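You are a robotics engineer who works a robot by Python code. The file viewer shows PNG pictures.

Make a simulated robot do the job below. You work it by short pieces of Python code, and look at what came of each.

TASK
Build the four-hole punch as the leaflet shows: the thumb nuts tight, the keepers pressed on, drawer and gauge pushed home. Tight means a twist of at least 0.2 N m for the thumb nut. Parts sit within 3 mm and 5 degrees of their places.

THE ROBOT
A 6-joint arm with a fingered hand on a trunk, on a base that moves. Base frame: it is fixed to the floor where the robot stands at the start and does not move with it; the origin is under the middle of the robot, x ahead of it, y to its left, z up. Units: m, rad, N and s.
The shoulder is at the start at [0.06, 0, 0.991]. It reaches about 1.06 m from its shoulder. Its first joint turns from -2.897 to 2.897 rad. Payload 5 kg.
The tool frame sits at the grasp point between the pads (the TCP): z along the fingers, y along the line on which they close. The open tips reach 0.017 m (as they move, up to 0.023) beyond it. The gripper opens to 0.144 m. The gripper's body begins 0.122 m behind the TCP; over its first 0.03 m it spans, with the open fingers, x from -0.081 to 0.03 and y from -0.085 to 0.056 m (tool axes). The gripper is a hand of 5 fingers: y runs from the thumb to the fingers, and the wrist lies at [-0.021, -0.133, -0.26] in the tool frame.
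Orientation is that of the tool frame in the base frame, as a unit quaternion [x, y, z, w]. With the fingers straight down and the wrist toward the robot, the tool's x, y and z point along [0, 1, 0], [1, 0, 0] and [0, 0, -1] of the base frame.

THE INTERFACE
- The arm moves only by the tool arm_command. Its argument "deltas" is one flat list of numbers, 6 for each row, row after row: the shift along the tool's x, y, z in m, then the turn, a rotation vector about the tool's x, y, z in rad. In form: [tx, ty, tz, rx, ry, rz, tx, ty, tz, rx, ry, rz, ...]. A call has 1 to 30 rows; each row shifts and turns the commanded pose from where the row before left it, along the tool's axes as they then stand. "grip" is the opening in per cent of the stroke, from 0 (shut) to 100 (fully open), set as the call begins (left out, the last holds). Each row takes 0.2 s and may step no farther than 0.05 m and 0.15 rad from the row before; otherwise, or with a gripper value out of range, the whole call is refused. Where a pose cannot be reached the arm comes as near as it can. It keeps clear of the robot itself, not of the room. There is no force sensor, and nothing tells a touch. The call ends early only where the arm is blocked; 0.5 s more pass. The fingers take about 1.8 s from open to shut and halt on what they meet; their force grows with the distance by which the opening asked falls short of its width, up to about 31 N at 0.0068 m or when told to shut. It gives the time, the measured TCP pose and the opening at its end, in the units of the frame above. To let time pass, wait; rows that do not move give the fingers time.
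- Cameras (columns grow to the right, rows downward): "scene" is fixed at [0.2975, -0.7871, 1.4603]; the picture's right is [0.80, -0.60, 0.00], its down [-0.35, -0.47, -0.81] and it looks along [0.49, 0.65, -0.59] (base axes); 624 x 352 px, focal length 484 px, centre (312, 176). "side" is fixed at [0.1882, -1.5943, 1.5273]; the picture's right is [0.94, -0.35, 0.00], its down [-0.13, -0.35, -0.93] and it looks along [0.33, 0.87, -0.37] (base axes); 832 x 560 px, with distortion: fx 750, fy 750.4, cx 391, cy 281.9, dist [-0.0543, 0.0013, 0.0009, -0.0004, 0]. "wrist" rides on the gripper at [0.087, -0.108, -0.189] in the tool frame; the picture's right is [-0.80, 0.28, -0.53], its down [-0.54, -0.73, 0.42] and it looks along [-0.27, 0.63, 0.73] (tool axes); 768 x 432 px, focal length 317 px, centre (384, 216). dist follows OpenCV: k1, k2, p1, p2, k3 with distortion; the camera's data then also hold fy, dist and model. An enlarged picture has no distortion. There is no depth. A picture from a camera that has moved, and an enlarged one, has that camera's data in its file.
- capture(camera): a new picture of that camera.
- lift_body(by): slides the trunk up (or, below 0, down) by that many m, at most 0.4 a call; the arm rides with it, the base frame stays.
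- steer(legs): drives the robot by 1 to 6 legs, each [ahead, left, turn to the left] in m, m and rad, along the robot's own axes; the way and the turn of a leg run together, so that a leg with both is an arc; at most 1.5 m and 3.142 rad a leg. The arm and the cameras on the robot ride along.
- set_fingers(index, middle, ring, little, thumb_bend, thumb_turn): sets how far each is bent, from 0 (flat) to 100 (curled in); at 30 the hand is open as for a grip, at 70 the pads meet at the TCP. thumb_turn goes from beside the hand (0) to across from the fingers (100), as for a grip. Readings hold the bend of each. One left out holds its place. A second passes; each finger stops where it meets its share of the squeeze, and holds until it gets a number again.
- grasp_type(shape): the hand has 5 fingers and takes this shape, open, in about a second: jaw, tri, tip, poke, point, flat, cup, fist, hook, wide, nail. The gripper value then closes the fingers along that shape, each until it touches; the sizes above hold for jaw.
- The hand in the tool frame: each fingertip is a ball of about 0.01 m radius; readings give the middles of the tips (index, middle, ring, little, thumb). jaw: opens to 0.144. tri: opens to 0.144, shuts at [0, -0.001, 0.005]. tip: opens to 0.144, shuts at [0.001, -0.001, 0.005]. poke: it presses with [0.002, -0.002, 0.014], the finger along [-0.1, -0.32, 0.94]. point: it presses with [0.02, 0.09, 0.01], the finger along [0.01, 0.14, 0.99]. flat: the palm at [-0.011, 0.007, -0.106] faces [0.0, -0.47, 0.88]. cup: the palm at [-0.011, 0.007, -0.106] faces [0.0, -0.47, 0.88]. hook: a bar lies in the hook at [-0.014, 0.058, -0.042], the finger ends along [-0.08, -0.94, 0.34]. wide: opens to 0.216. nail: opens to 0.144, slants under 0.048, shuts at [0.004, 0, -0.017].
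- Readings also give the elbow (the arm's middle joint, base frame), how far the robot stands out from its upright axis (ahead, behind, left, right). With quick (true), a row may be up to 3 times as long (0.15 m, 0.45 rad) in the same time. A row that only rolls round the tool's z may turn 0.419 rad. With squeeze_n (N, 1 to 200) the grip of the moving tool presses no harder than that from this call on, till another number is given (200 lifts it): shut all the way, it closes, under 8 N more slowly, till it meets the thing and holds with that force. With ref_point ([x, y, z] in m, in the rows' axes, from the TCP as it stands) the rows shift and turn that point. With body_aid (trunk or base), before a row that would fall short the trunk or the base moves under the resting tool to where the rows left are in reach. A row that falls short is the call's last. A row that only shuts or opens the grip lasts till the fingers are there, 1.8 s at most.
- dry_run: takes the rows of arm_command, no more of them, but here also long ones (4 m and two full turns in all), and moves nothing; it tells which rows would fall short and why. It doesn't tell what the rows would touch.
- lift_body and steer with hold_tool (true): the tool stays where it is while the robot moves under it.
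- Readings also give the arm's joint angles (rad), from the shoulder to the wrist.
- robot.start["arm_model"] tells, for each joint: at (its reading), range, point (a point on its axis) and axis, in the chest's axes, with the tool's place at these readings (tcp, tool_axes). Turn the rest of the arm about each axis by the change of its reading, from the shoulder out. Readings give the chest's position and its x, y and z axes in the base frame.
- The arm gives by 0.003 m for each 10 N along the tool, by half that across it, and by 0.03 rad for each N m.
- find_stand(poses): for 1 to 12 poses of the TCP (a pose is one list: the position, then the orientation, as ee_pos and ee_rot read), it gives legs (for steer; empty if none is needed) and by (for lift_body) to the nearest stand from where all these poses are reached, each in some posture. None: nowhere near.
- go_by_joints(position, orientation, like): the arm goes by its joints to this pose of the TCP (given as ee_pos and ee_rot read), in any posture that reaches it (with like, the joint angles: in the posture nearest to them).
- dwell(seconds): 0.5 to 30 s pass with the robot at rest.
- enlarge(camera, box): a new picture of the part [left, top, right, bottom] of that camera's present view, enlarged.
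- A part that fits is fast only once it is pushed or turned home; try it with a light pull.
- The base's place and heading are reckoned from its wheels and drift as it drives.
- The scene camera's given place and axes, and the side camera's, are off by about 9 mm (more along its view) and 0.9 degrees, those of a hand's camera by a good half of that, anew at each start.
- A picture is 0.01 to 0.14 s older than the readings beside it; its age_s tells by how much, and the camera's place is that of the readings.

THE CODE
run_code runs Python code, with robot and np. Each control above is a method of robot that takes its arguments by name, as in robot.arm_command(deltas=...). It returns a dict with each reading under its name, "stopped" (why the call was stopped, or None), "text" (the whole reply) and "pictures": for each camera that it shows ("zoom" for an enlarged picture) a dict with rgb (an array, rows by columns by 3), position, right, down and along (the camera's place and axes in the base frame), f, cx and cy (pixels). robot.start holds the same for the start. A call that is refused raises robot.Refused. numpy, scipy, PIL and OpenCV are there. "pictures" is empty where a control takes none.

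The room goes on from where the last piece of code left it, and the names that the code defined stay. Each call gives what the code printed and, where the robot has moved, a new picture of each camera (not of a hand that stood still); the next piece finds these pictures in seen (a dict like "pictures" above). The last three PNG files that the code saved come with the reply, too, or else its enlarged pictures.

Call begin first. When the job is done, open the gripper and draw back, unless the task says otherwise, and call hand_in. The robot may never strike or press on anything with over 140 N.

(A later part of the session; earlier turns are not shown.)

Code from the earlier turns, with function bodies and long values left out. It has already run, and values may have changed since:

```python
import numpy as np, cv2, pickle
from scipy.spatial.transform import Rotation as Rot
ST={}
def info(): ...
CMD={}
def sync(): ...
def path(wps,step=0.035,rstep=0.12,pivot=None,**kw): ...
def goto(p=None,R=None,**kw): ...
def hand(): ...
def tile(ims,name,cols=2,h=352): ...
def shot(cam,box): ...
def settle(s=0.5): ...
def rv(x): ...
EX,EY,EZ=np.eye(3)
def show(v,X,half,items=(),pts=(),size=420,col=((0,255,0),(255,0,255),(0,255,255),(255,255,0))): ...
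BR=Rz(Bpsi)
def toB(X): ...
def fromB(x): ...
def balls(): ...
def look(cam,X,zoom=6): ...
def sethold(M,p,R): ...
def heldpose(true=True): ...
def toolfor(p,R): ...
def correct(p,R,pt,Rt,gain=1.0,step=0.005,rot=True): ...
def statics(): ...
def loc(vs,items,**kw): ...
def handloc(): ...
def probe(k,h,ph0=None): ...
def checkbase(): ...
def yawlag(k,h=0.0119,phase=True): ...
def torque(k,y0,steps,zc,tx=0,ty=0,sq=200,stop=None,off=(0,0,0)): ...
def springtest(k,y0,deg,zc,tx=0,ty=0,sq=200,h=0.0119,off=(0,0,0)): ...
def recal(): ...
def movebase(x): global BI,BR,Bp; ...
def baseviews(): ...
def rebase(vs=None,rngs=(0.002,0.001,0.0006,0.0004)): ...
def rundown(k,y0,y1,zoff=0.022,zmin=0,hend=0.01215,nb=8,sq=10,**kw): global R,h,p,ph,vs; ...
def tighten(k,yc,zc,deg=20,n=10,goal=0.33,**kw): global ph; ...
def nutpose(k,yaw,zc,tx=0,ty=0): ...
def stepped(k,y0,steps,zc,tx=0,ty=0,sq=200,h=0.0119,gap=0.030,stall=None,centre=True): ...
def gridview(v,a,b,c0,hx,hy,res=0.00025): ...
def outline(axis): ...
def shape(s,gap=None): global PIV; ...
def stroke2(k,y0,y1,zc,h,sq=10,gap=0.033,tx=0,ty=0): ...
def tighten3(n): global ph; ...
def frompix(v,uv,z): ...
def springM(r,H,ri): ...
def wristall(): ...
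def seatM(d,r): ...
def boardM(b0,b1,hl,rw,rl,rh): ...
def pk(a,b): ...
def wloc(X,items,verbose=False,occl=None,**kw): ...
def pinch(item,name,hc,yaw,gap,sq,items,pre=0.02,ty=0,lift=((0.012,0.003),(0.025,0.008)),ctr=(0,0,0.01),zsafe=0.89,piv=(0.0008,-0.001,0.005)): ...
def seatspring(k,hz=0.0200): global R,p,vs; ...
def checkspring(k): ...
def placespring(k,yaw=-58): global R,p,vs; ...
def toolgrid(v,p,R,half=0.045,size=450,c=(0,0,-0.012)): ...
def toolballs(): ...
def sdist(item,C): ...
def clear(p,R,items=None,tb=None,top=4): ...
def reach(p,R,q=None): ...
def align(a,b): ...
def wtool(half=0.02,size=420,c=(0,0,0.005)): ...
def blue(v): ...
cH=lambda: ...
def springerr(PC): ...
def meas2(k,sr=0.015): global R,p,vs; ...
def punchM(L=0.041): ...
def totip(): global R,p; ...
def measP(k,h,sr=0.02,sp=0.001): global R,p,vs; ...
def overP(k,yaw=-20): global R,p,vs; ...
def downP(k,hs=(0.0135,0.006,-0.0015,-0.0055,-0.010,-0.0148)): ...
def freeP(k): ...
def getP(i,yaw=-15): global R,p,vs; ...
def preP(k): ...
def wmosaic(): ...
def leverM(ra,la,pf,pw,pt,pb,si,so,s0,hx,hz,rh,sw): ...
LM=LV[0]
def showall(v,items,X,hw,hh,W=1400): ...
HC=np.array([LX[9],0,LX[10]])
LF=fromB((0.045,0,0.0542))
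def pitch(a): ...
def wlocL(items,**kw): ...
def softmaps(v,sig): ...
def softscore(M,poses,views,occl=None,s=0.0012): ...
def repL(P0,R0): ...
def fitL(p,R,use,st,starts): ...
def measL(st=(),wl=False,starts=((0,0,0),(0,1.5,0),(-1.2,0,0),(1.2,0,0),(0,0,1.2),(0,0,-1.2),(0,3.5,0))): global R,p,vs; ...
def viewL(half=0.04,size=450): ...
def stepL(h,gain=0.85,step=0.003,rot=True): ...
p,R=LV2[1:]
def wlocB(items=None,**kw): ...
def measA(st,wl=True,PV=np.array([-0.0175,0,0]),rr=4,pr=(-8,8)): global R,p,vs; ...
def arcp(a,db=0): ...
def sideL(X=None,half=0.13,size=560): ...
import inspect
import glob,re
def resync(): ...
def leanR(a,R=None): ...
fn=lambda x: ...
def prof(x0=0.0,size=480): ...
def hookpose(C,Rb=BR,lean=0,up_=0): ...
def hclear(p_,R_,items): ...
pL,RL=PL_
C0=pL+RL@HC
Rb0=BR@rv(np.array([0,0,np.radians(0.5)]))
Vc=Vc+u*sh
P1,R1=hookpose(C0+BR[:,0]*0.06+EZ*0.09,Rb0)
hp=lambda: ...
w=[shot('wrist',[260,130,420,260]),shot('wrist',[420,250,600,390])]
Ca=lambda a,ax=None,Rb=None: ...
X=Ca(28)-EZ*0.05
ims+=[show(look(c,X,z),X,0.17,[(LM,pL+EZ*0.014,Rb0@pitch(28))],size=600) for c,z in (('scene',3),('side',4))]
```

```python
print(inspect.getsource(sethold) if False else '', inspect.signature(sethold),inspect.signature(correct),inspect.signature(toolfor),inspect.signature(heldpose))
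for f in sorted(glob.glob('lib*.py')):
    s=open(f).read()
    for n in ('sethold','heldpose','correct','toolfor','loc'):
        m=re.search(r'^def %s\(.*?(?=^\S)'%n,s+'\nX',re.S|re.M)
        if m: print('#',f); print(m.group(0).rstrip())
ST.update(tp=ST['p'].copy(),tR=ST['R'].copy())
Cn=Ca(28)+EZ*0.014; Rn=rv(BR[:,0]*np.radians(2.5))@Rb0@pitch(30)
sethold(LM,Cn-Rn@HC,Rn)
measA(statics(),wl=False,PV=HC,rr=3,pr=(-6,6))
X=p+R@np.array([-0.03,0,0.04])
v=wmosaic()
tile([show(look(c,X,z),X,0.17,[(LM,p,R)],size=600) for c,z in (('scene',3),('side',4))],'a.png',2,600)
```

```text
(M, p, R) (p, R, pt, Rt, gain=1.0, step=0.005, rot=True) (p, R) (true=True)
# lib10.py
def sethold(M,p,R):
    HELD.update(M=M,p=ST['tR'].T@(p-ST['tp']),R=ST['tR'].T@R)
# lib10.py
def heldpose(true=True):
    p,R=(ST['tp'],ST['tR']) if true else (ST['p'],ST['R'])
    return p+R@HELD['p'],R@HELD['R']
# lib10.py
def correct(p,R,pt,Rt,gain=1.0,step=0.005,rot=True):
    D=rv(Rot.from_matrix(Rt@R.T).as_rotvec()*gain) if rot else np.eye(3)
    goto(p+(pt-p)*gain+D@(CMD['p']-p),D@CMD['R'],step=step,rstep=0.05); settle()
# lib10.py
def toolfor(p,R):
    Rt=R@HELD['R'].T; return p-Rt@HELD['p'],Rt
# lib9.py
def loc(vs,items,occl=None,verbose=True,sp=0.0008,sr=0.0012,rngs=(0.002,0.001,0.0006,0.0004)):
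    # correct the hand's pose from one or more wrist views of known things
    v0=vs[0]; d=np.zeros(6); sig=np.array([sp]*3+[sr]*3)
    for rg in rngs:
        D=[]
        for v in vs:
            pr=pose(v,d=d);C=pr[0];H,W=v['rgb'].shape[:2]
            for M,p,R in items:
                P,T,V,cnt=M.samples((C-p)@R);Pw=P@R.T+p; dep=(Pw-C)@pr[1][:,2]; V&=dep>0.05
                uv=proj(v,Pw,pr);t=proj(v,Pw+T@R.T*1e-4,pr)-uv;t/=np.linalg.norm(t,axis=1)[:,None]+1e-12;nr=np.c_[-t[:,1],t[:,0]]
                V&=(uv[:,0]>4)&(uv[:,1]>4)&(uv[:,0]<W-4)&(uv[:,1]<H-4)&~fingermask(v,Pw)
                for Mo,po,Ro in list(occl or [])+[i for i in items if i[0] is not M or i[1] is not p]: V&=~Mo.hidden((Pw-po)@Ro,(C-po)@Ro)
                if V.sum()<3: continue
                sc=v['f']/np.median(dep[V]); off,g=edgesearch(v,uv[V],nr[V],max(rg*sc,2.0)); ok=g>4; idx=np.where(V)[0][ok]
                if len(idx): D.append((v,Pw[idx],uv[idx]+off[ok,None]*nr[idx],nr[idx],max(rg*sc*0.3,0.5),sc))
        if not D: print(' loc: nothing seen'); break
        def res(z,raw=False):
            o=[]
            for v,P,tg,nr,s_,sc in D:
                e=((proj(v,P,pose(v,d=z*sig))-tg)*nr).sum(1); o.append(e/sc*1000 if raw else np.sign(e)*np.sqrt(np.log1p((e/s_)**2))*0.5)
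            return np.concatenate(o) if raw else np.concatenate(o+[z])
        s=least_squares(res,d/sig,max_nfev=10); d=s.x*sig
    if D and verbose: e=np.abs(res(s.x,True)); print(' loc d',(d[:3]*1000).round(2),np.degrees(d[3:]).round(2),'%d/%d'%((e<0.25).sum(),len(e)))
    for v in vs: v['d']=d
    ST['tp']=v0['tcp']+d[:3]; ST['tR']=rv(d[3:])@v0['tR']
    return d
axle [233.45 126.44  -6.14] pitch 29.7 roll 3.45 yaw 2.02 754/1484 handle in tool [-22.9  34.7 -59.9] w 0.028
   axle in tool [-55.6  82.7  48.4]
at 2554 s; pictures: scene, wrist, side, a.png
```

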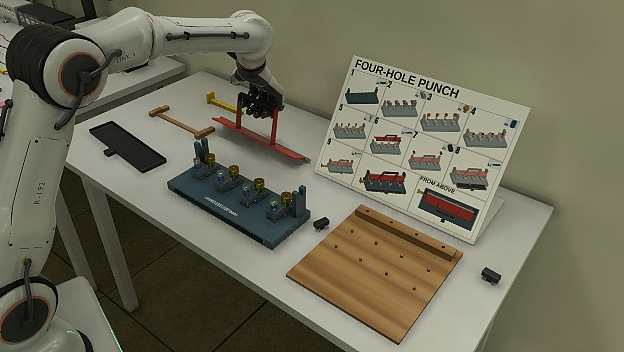

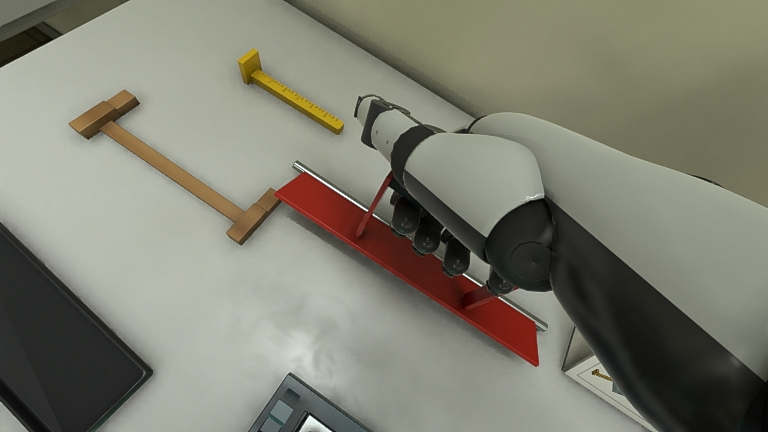

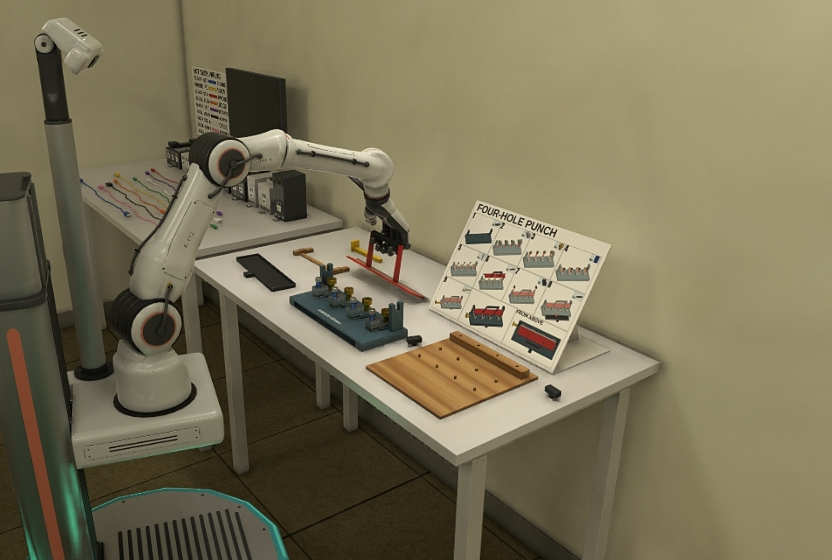

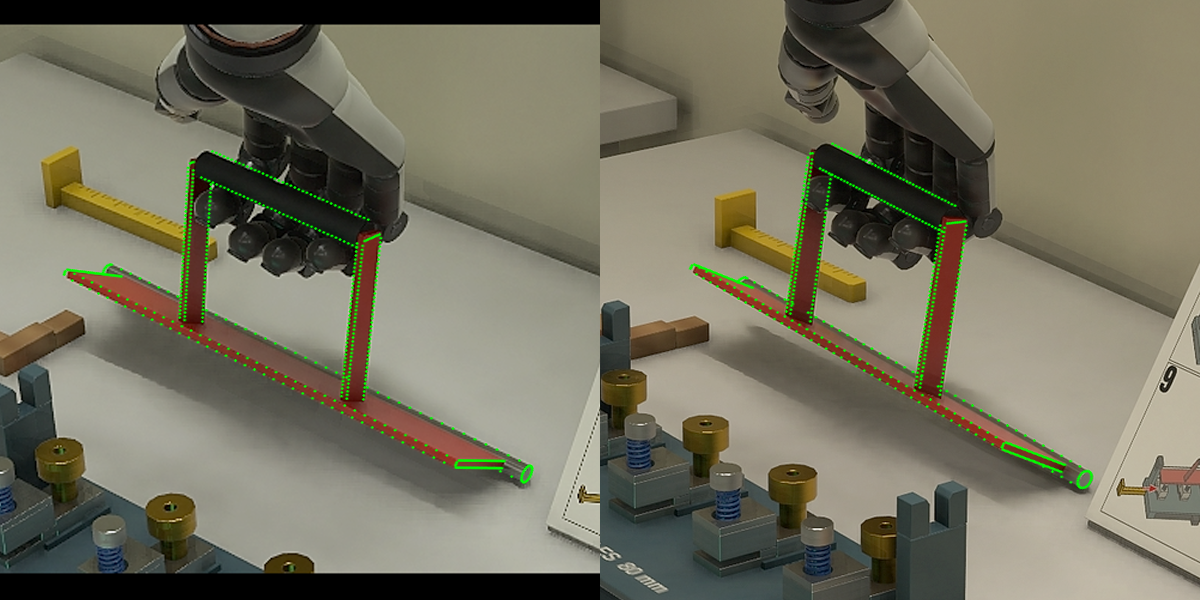

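```python
sync()
correct(p,R,fromB((0.225,0.122,0.0)),BR@pitch(29.7),step=0.003)
measA(statics(),wl=False,PV=HC,rr=2,pr=(-4,4))
settle(15)
measA(statics(),wl=False,PV=HC,rr=1,pr=(-2,2)); hand()
X=p+R@np.array([-0.03,0,0.04])
tile([show(look(c,X,z),X,0.17,[(LM,p,R)],size=600) for c,z in (('scene',3),('side',4))],'a.png',2,600)
```

```text
axle [223.44 120.88  -0.09] pitch 30.0 roll -0.12 yaw 0.04 717/1515 handle in tool [-24.   34.  -58.8] w 0.0279
   axle in tool [-56.7  81.3  49.8]
axle [223.35 122.13  -0.24] pitch 30.1 roll -0.17 yaw 0.47 720/1509 handle in tool [-22.9  34.4 -58.5] w 0.028
   axle in tool [-55.5  81.5  50.3]
w 0.028 bend [75.0, 73.0, 74.0, 77.0, 75.0, 13.0] idx [0.0113, 0.0247, -0.0359] mid [-0.015, 0.0294, -0.0287] th [0.0695, 0.069, -0.0583]
at 2572 s; pictures: scene, wrist, side, a.png
```

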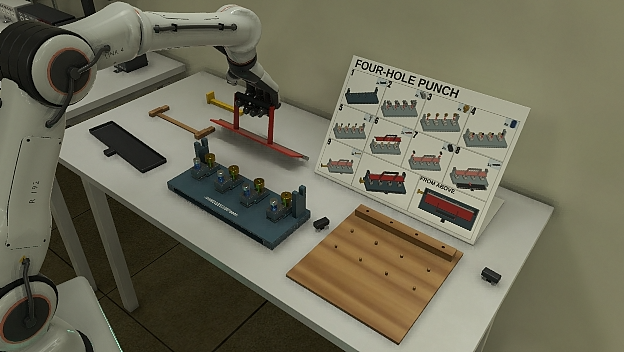

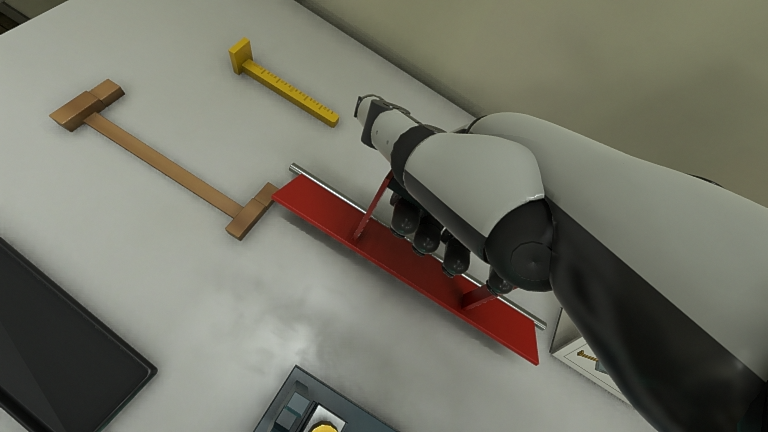

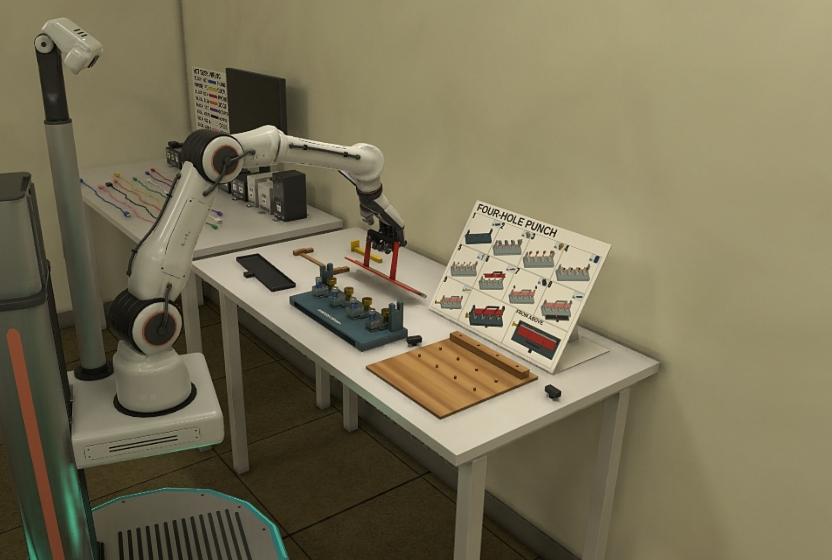

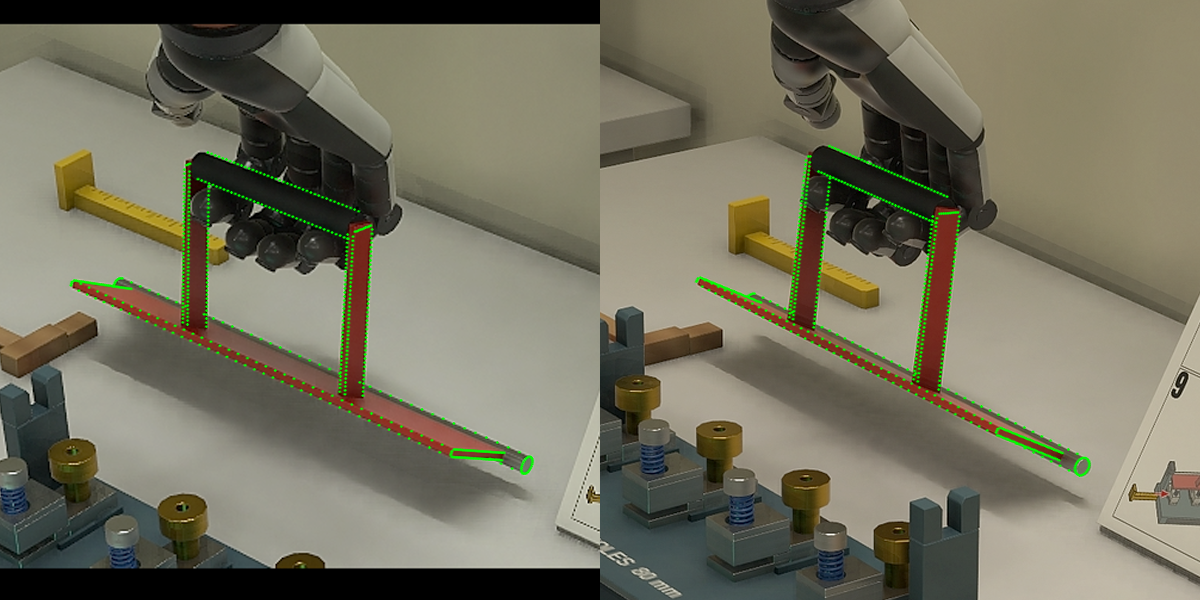

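```python
sync(); Rh=BR@pitch(30.0)
W=[toolfor(fromB(np.array(x)/1000),Rh) for x in ((215,122,20),(190,122,80),(165,110,95),(100,40,95),(55,3,93),(45,0,90))]
for w_ in W: print(np.round(reach(*w_)[0],2),round(reach(*w_)[1],4))
print(toB(LF))
path(W,step=0.008); settle(1.5); hand()
measA(statics(),wl=True,PV=HC,rr=2,pr=(-5,5)); LST=repL(LF,BR)
tile(viewL(),'a.png',3,450)
```

```text
[-0.39  0.38  0.    1.43 -0.01  1.09 -0.34] 0.0
[-0.4   0.29  0.    1.4  -0.08  1.22 -0.34] 0.0
[-0.38  0.21  0.    1.47 -0.08  1.24 -0.36] 0.0
[-0.24  0.02  0.    1.7  -0.02  1.25 -0.52] 0.0
[-0.15 -0.1   0.    1.83  0.01  1.27 -0.63] 0.0
[-0.14 -0.13  0.    1.87  0.01  1.27 -0.64] 0.0
[0.045  0.     0.0542]
w 0.0281 bend [75.0, 73.0, 74.0, 77.0, 75.0, 13.0] idx [0.0108, 0.0255, -0.0356] mid [-0.015, 0.0294, -0.0287] th [0.0695, 0.069, -0.0583]
axle [45.6   1.68 89.02] pitch 30.2 roll 0.44 yaw -0.20 803/1412 handle in tool [-21.2  35.4 -57.1] w 0.0281
   axle in tool [-53.3  82.7  51.7]
axle [ 0.6   1.68 34.82] pitch 30.2 roll 0.44 yaw -0.20 803/1412 handle in tool [-21.2  35.4 -57.1] w 0.0281
at 2583 s; pictures: scene, wrist, side, a.png
```

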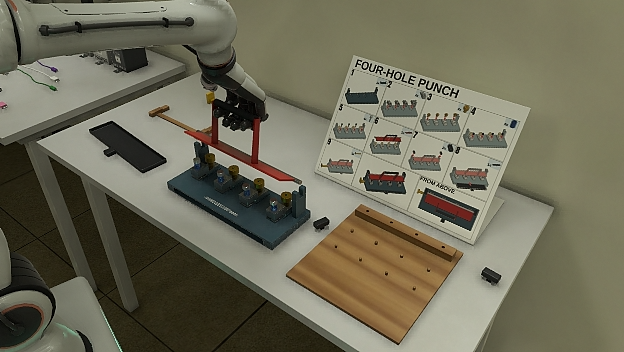

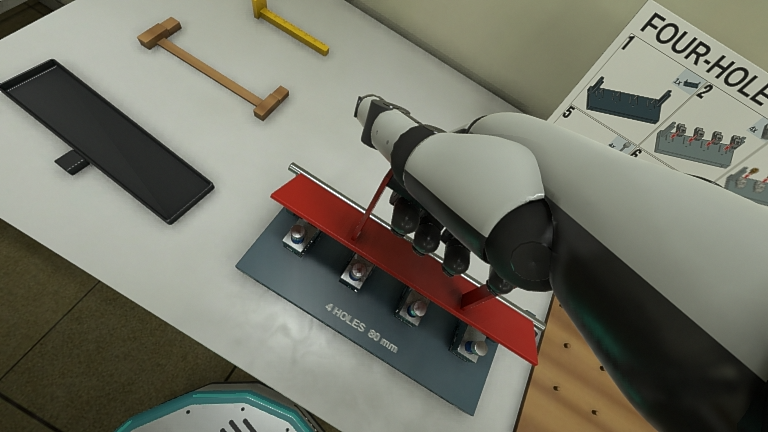

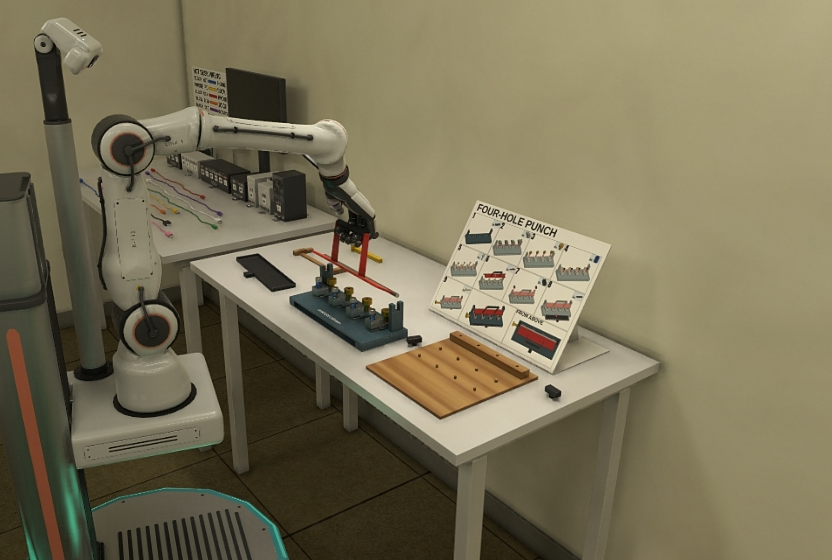

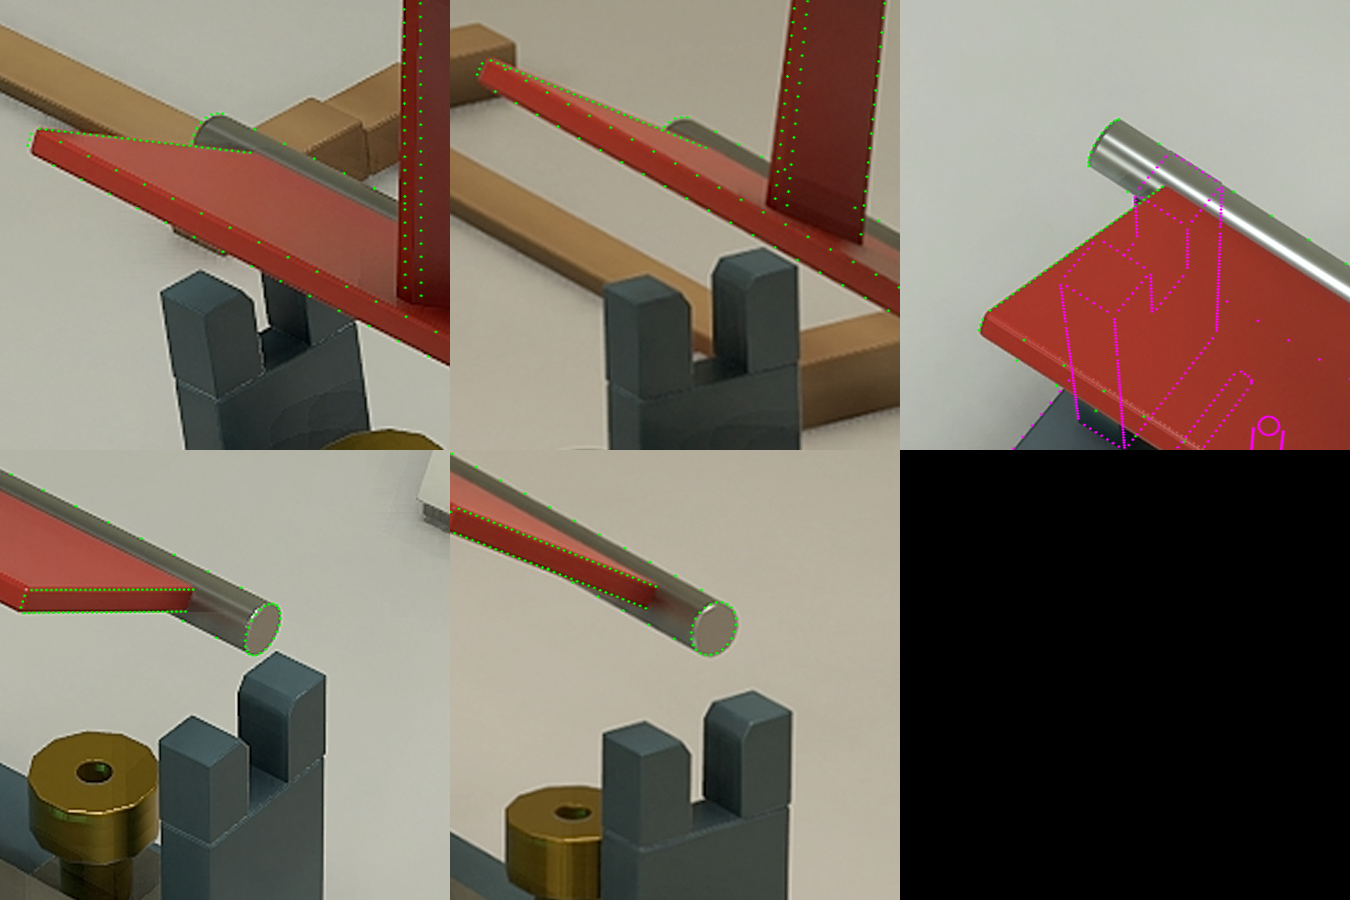

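```python
resync()
for h in (0.022,0.016):
    LST=stepL(h); resync()
    if ST['score'][0]<0.4*ST['score'][1]: break
tile(viewL(0.03),'a.png',3,450)
```

```text
loc d [0.54 0.25 0.64] [ 0.04  0.18 -0.04] 405/722
axle [ 1.01 -0.56 24.56] pitch 29.6 roll -0.42 yaw 0.88 708/1307 handle in tool [-21.2  35.  -58.2] w 0.0279
 loc d [0.66 0.68 0.55] [ 0.06  0.14 -0.06] 315/635
axle [-0.58 -0.52 16.75] pitch 29.9 roll 0.01 yaw -0.83 720/1276 handle in tool [-21.5  35.4 -57.7] w 0.028
at 2587 s; pictures: scene, wrist, side, a.png
```

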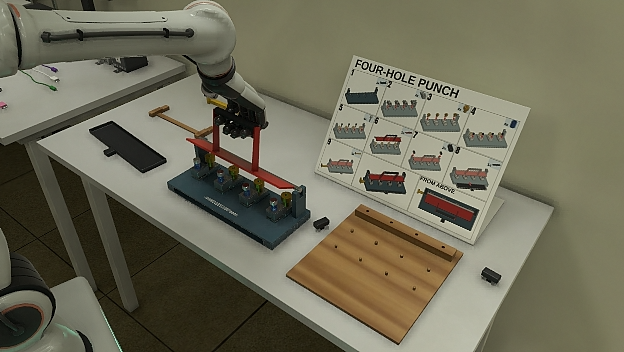

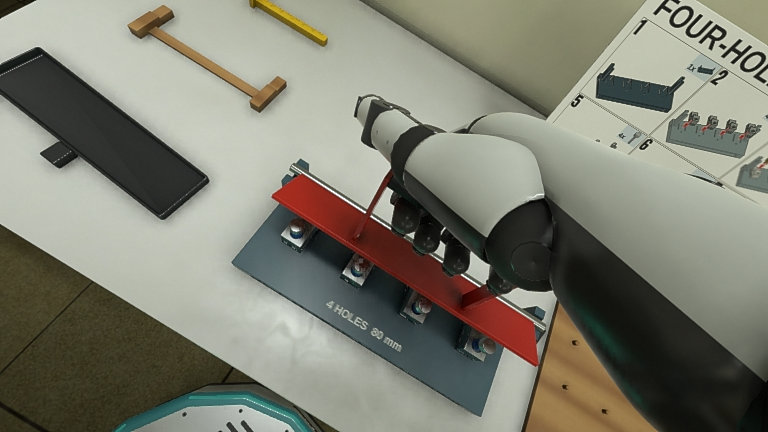

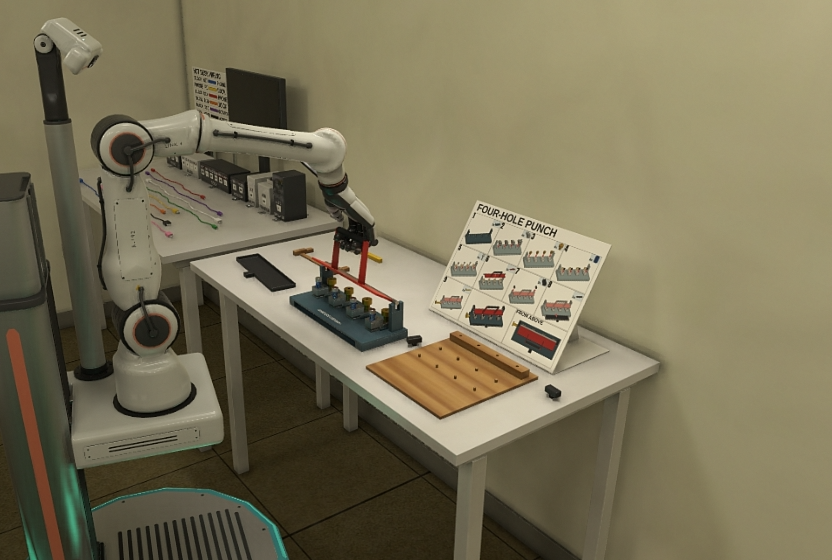

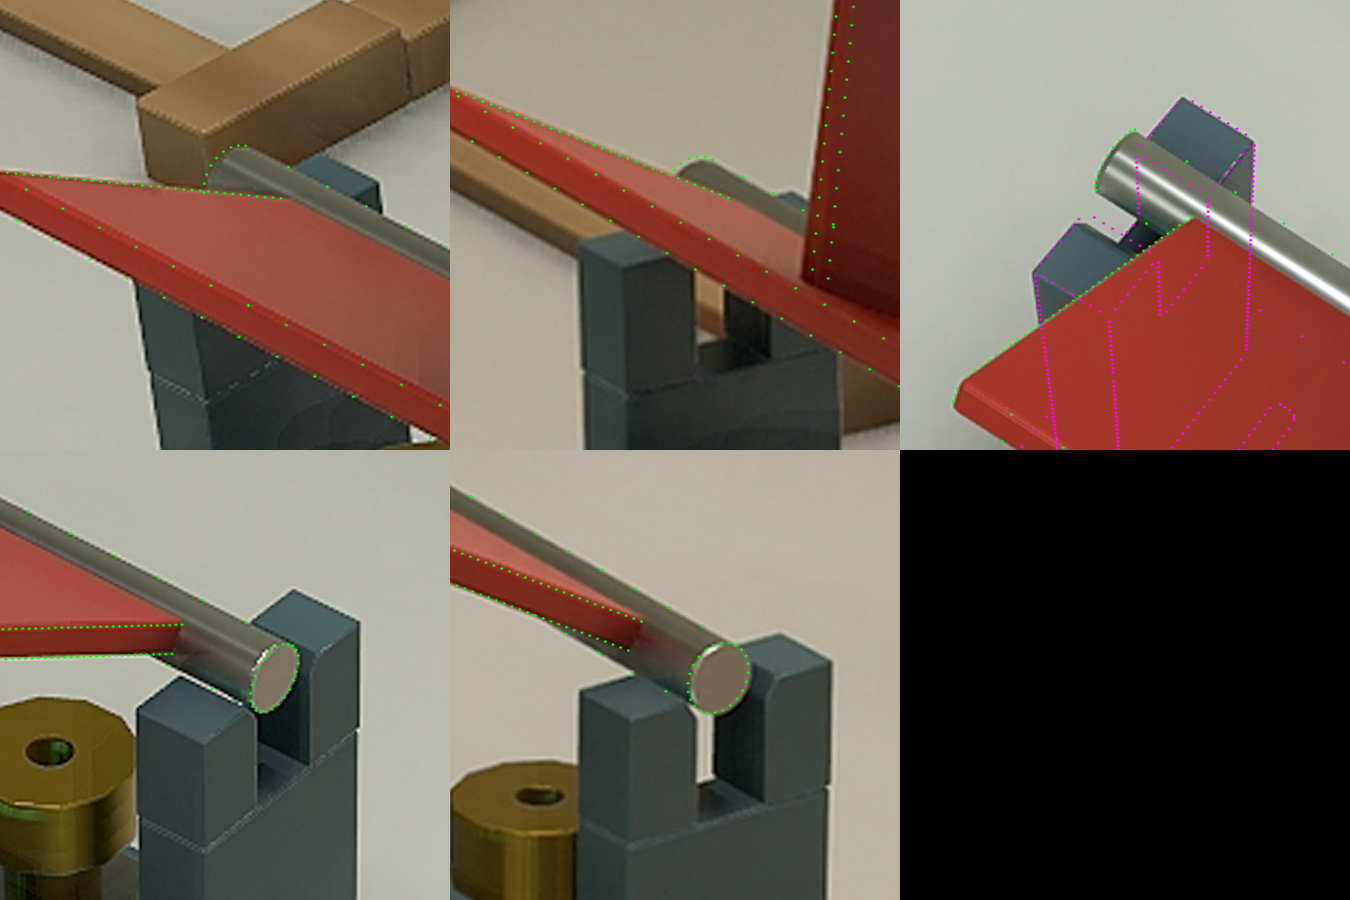

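```python
D=rv(EZ*np.radians(0.45))
goto(p+BR@np.array([0.0004,0.0004,-0.001])+D@(CMD['p']-p),D@CMD['R'],step=0.003); measL(statics(),wl=True); LST=repL(LF,BR); resync()
e=LST[0]
if abs(LST[3])<0.7 and abs(e[1])<1.3:
    goto(CMD['p']+BR@np.array([-e[0]*0.0006,-e[1]*0.0006,-0.008]),step=0.002); measL(statics(),wl=True); LST=repL(LF,BR); resync()
tile(viewL(0.03),'a.png',3,450)
```

```text
loc d [ 0.16  0.2  -0.47] [ 0.07 -0.01 -0.04] 463/691
axle [-0.46 -1.7  13.7 ] pitch 30.0 roll -0.62 yaw -0.03 677/1303 handle in tool [-21.7  34.8 -56.2] w 0.0279
at 2588 s; pictures: scene, wrist, side, a.png
```

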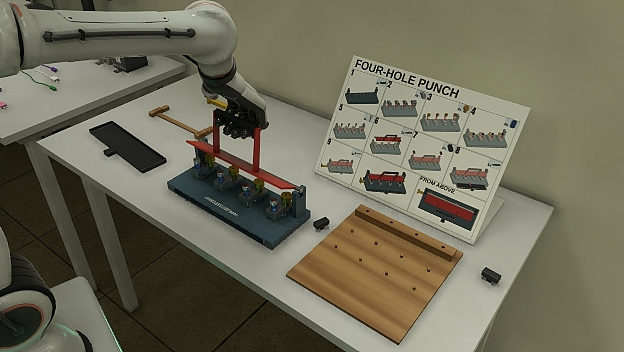

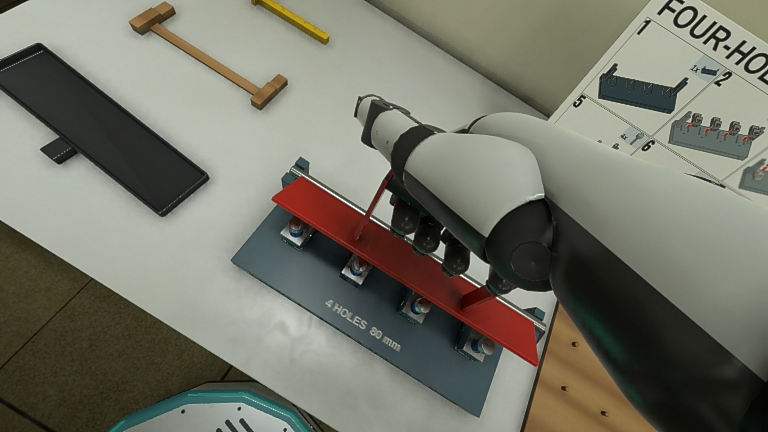

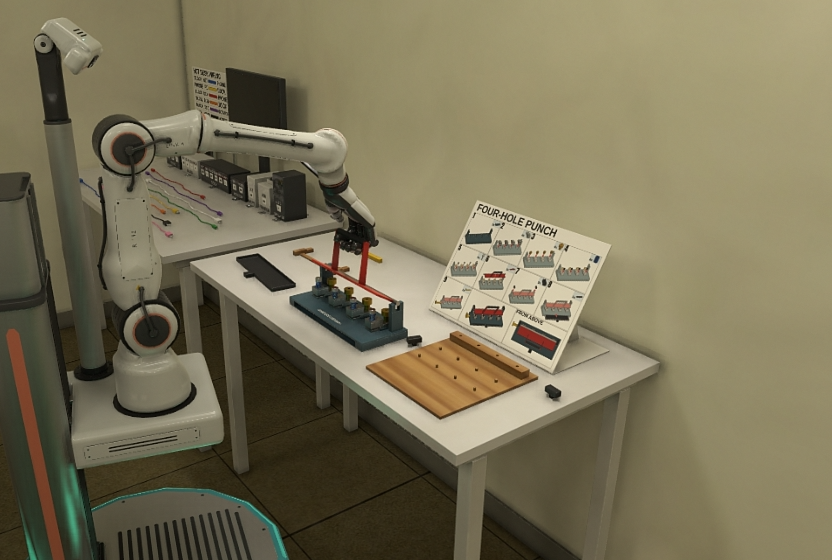

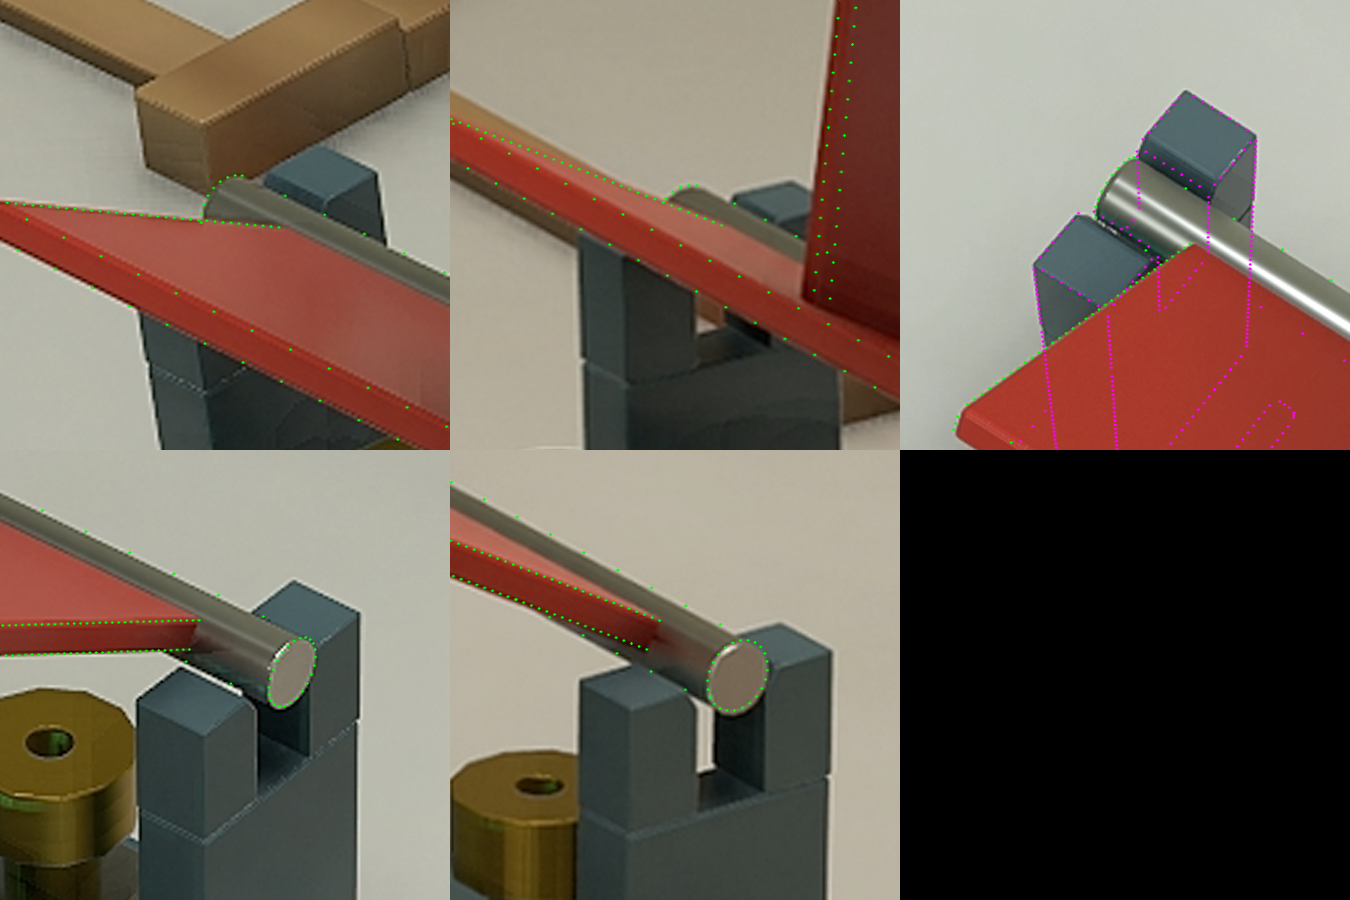

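```python
goto(CMD['p']+BR@np.array([0.0003,0.0017,-0.0005]),step=0.002); measL(statics(),wl=True); LST=repL(LF,BR); resync()
for k in range(3):
    e=LST[0]
    if abs(LST[3])<0.5 and abs(e[1])<1.2 and ST['score'][0]>0.4*ST['score'][1] and e[2]>2.0:
        goto(CMD['p']+BR@np.array([-e[0]*0.0005,-e[1]*0.0007,-min(0.006,(e[2]-0.5)/1000)]),step=0.002); measL(statics(),wl=True); LST=repL(LF,BR); resync()
tile(viewL(0.03),'a.png',3,450)
```

```text
loc d [1.12 0.64 1.75] [ 0.04  0.15 -0.1 ] 338/676
axle [-0.82  0.18 12.72] pitch 30.4 roll -0.66 yaw -0.38 650/1285 handle in tool [-21.9  35.4 -55.3] w 0.0277
 loc d [-0.74  0.23 -0.42] [ 0.04 -0.06 -0.01] 470/676
axle [-0.03 -0.09  6.79] pitch 30.5 roll -1.07 yaw -0.18 733/1286 handle in tool [-21.2  35.2 -56.5] w 0.028
 loc d [-0.36  1.12 -0.28] [ 0.05 -0.02 -0.03] 482/667
axle [-0.24  0.97  0.86] pitch 30.3 roll -0.07 yaw -0.28 732/1233 handle in tool [-22.7  34.8 -56.2] w 0.028
at 2593 s; pictures: scene, wrist, side, a.png
```

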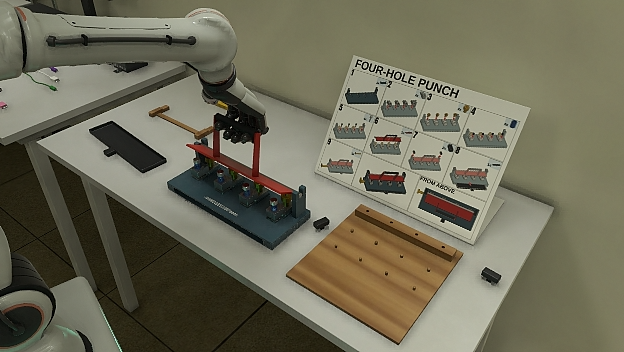

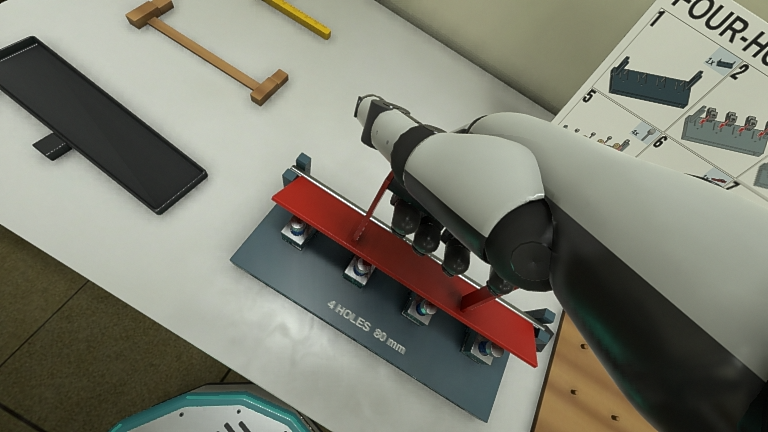

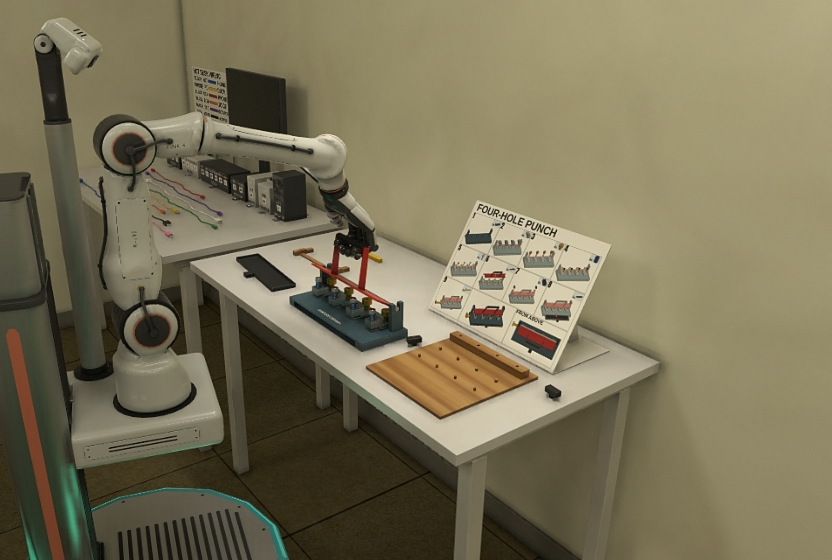

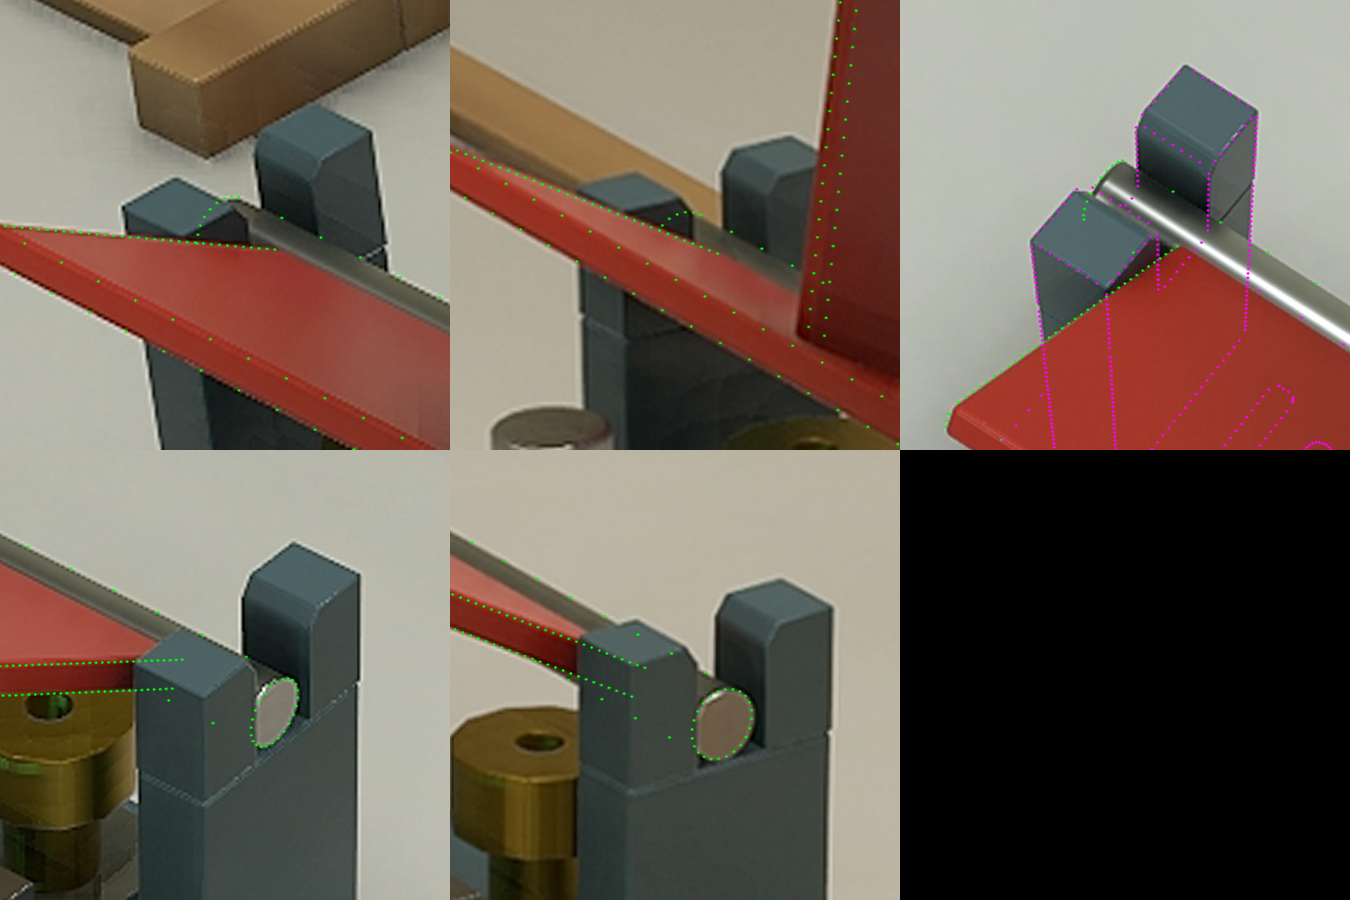

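```python
def arcL(a1,step=0.003,dz=0.0):
    e,pit,roll,yaw=LST; Cn=p+R@HC; P0=CMD['p'].copy()
    W=[(P0+(LF+BR@pitch(a)@HC-Cn)+EZ*dz,None) for a in np.linspace(pit,a1,8)[1:]]
    path(W,step=step); settle()
    Rn=BR@pitch(a1); ST.update(tp=ST['p'].copy(),tR=ST['R'].copy()); sethold(LM,LF,Rn)
    measA(statics(),wl=True,PV=np.zeros(3),rr=0.1,pr=(-4,4)); resync(); return repL(LF,BR)
LST=arcL(15)
if abs(LST[1]-15)<2.5 and np.abs(LST[0]).max()<2.5: LST=arcL(3)
tile(viewL(0.04),'a.png',3,450)
```

```text
axle [44.39  1.4  54.96] pitch 15.4 roll -0.11 yaw -0.12 782/1326 handle in tool [-20.5  35.1 -56.3] w 0.028
   axle in tool [-53.2 109.   36.3]
axle [-0.61  1.4   0.76] pitch 15.4 roll -0.11 yaw -0.12 782/1326 handle in tool [-20.5  35.1 -56.3] w 0.028
axle [44.43 -0.19 54.97] pitch 3.3 roll -0.09 yaw -0.09 747/1190 handle in tool [-19.8  34.6 -57.2] w 0.0276
   axle in tool [-51.5 126.8  17.6]
axle [-0.57 -0.19  0.77] pitch 3.3 roll -0.09 yaw -0.09 747/1190 handle in tool [-19.8  34.6 -57.2] w 0.0276
at 2602 s; pictures: scene, wrist, side, a.png
```

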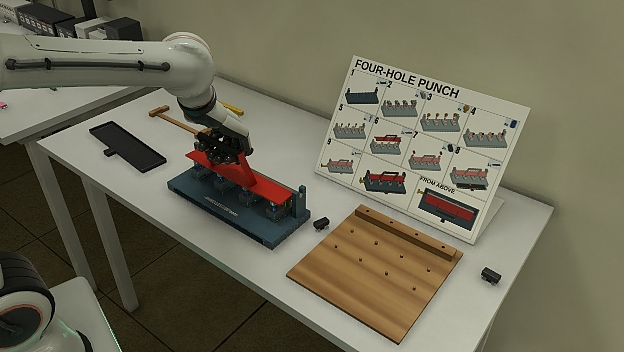

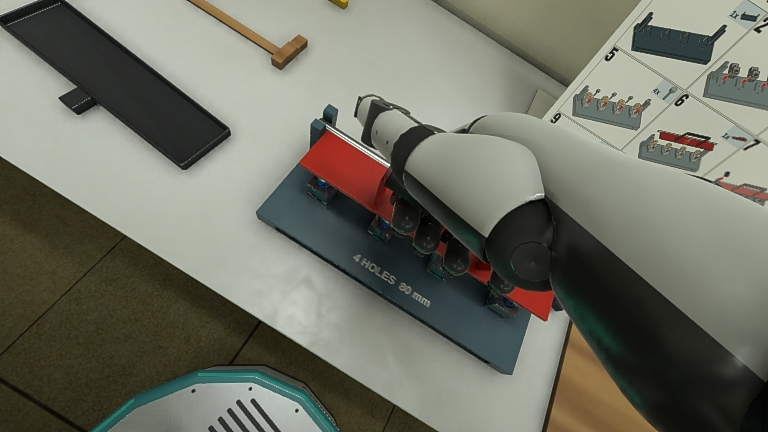

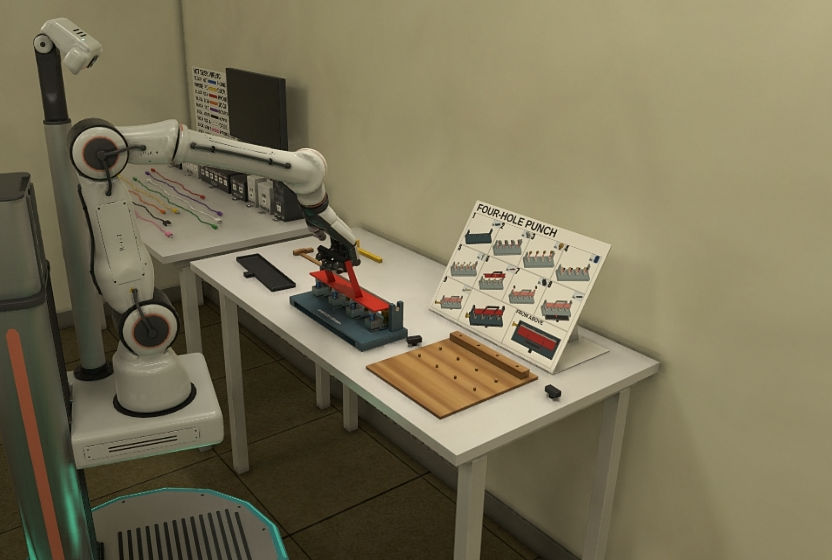

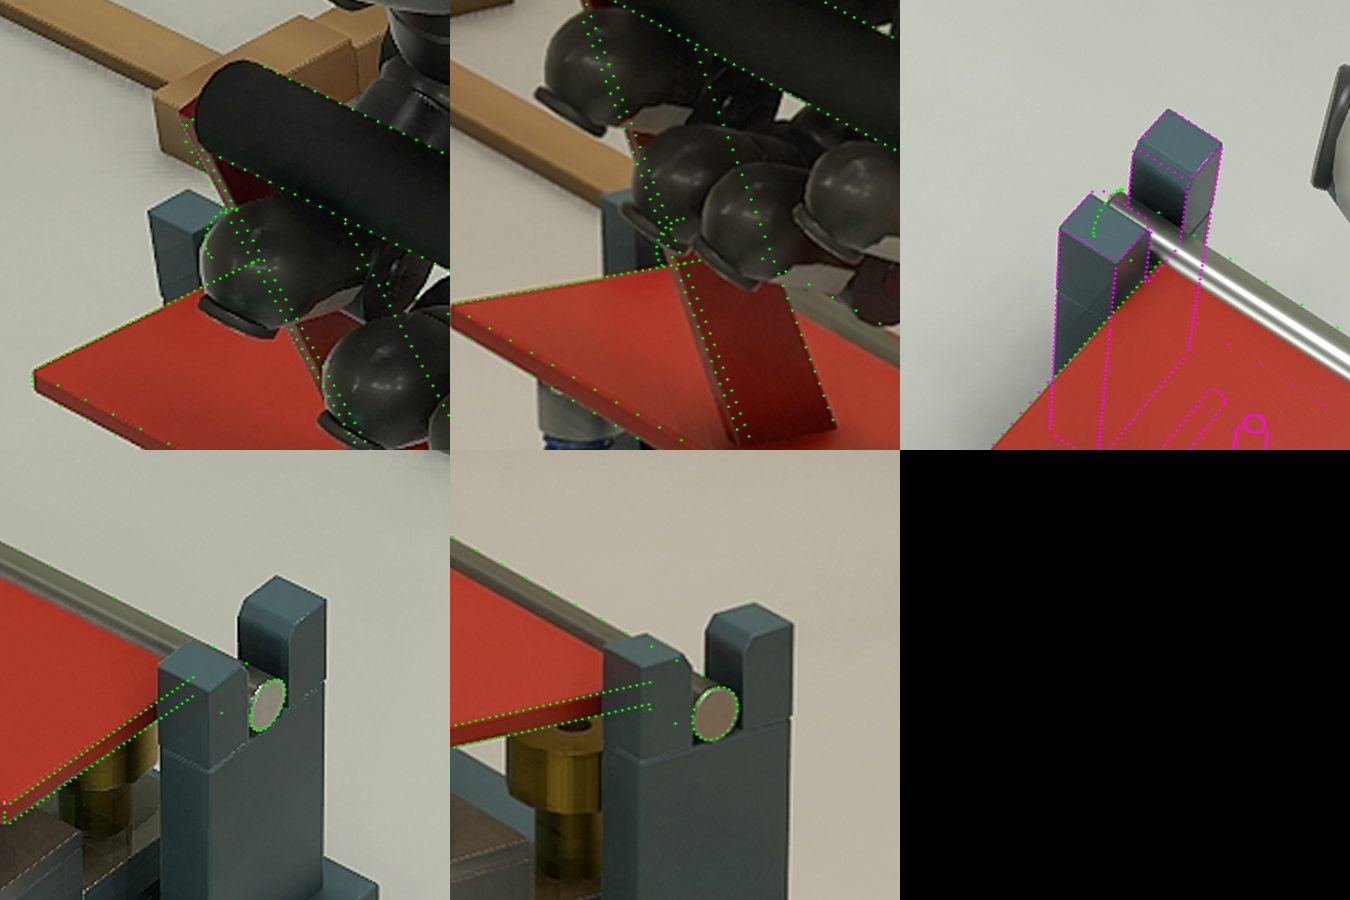

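```python
LST=arcL(-1.0,step=0.002)
P0=ST['tp'].copy(); Rc=ST['tR'].copy()
for dl in (0,0.002,0.004,0.006):
    print(dl,[hclear(P0+BR@np.array([db,dl,-dz]),Rc,dict(L=(LM,p,R)))[0] for db,dz in ((0,0.008),(0.002,0.016),(0.012,0.017),(0.025,0.017),(0.04,0.017))])
tile(viewL(0.04),'a.png',3,450)
```

```text
axle [44.38 -0.13 54.91] pitch -0.7 roll -0.11 yaw -0.07 667/1069 handle in tool [-19.5  34.6 -57.7] w 0.0281
   axle in tool [-50.4 132.1  10.5]
axle [-0.62 -0.13  0.71] pitch -0.7 roll -0.11 yaw -0.07 667/1069 handle in tool [-19.5  34.6 -57.7] w 0.0281
0 [(4.9, 'L', (-64, 43, -58)), (3.6, 'L', (56, 40, -76)), (4.7, 'L', (-64, 26, -51)), (1.2, 'L', (-64, 13, -54)), (4.1, 'L', (-64, 13, -54))]
0.002 [(5.6, 'L', (-64, 22, -52)), (5.0, 'L', (54, 35, -80)), (6.5, 'L', (54, 35, -80)), (3.2, 'L', (-64, 13, -54)), (5.7, 'L', (-64, 13, -54))]
0.004 [(5.3, 'L', (10, 56, -34)), (5.3, 'L', (10, 56, -34)), (4.8, 'L', (10, 50, -28)), (5.1, 'L', (-64, 13, -54)), (7.5, 'L', (-64, 13, -54))]
0.006 [(3.3, 'L', (10, 56, -34)), (3.4, 'L', (10, 56, -34)), (2.8, 'L', (10, 50, -28)), (5.4, 'L', (10, 45, -29)), (9.2, 'L', (-64, 13, -54))]
at 2604 s; pictures: scene, wrist, side, a.png
```

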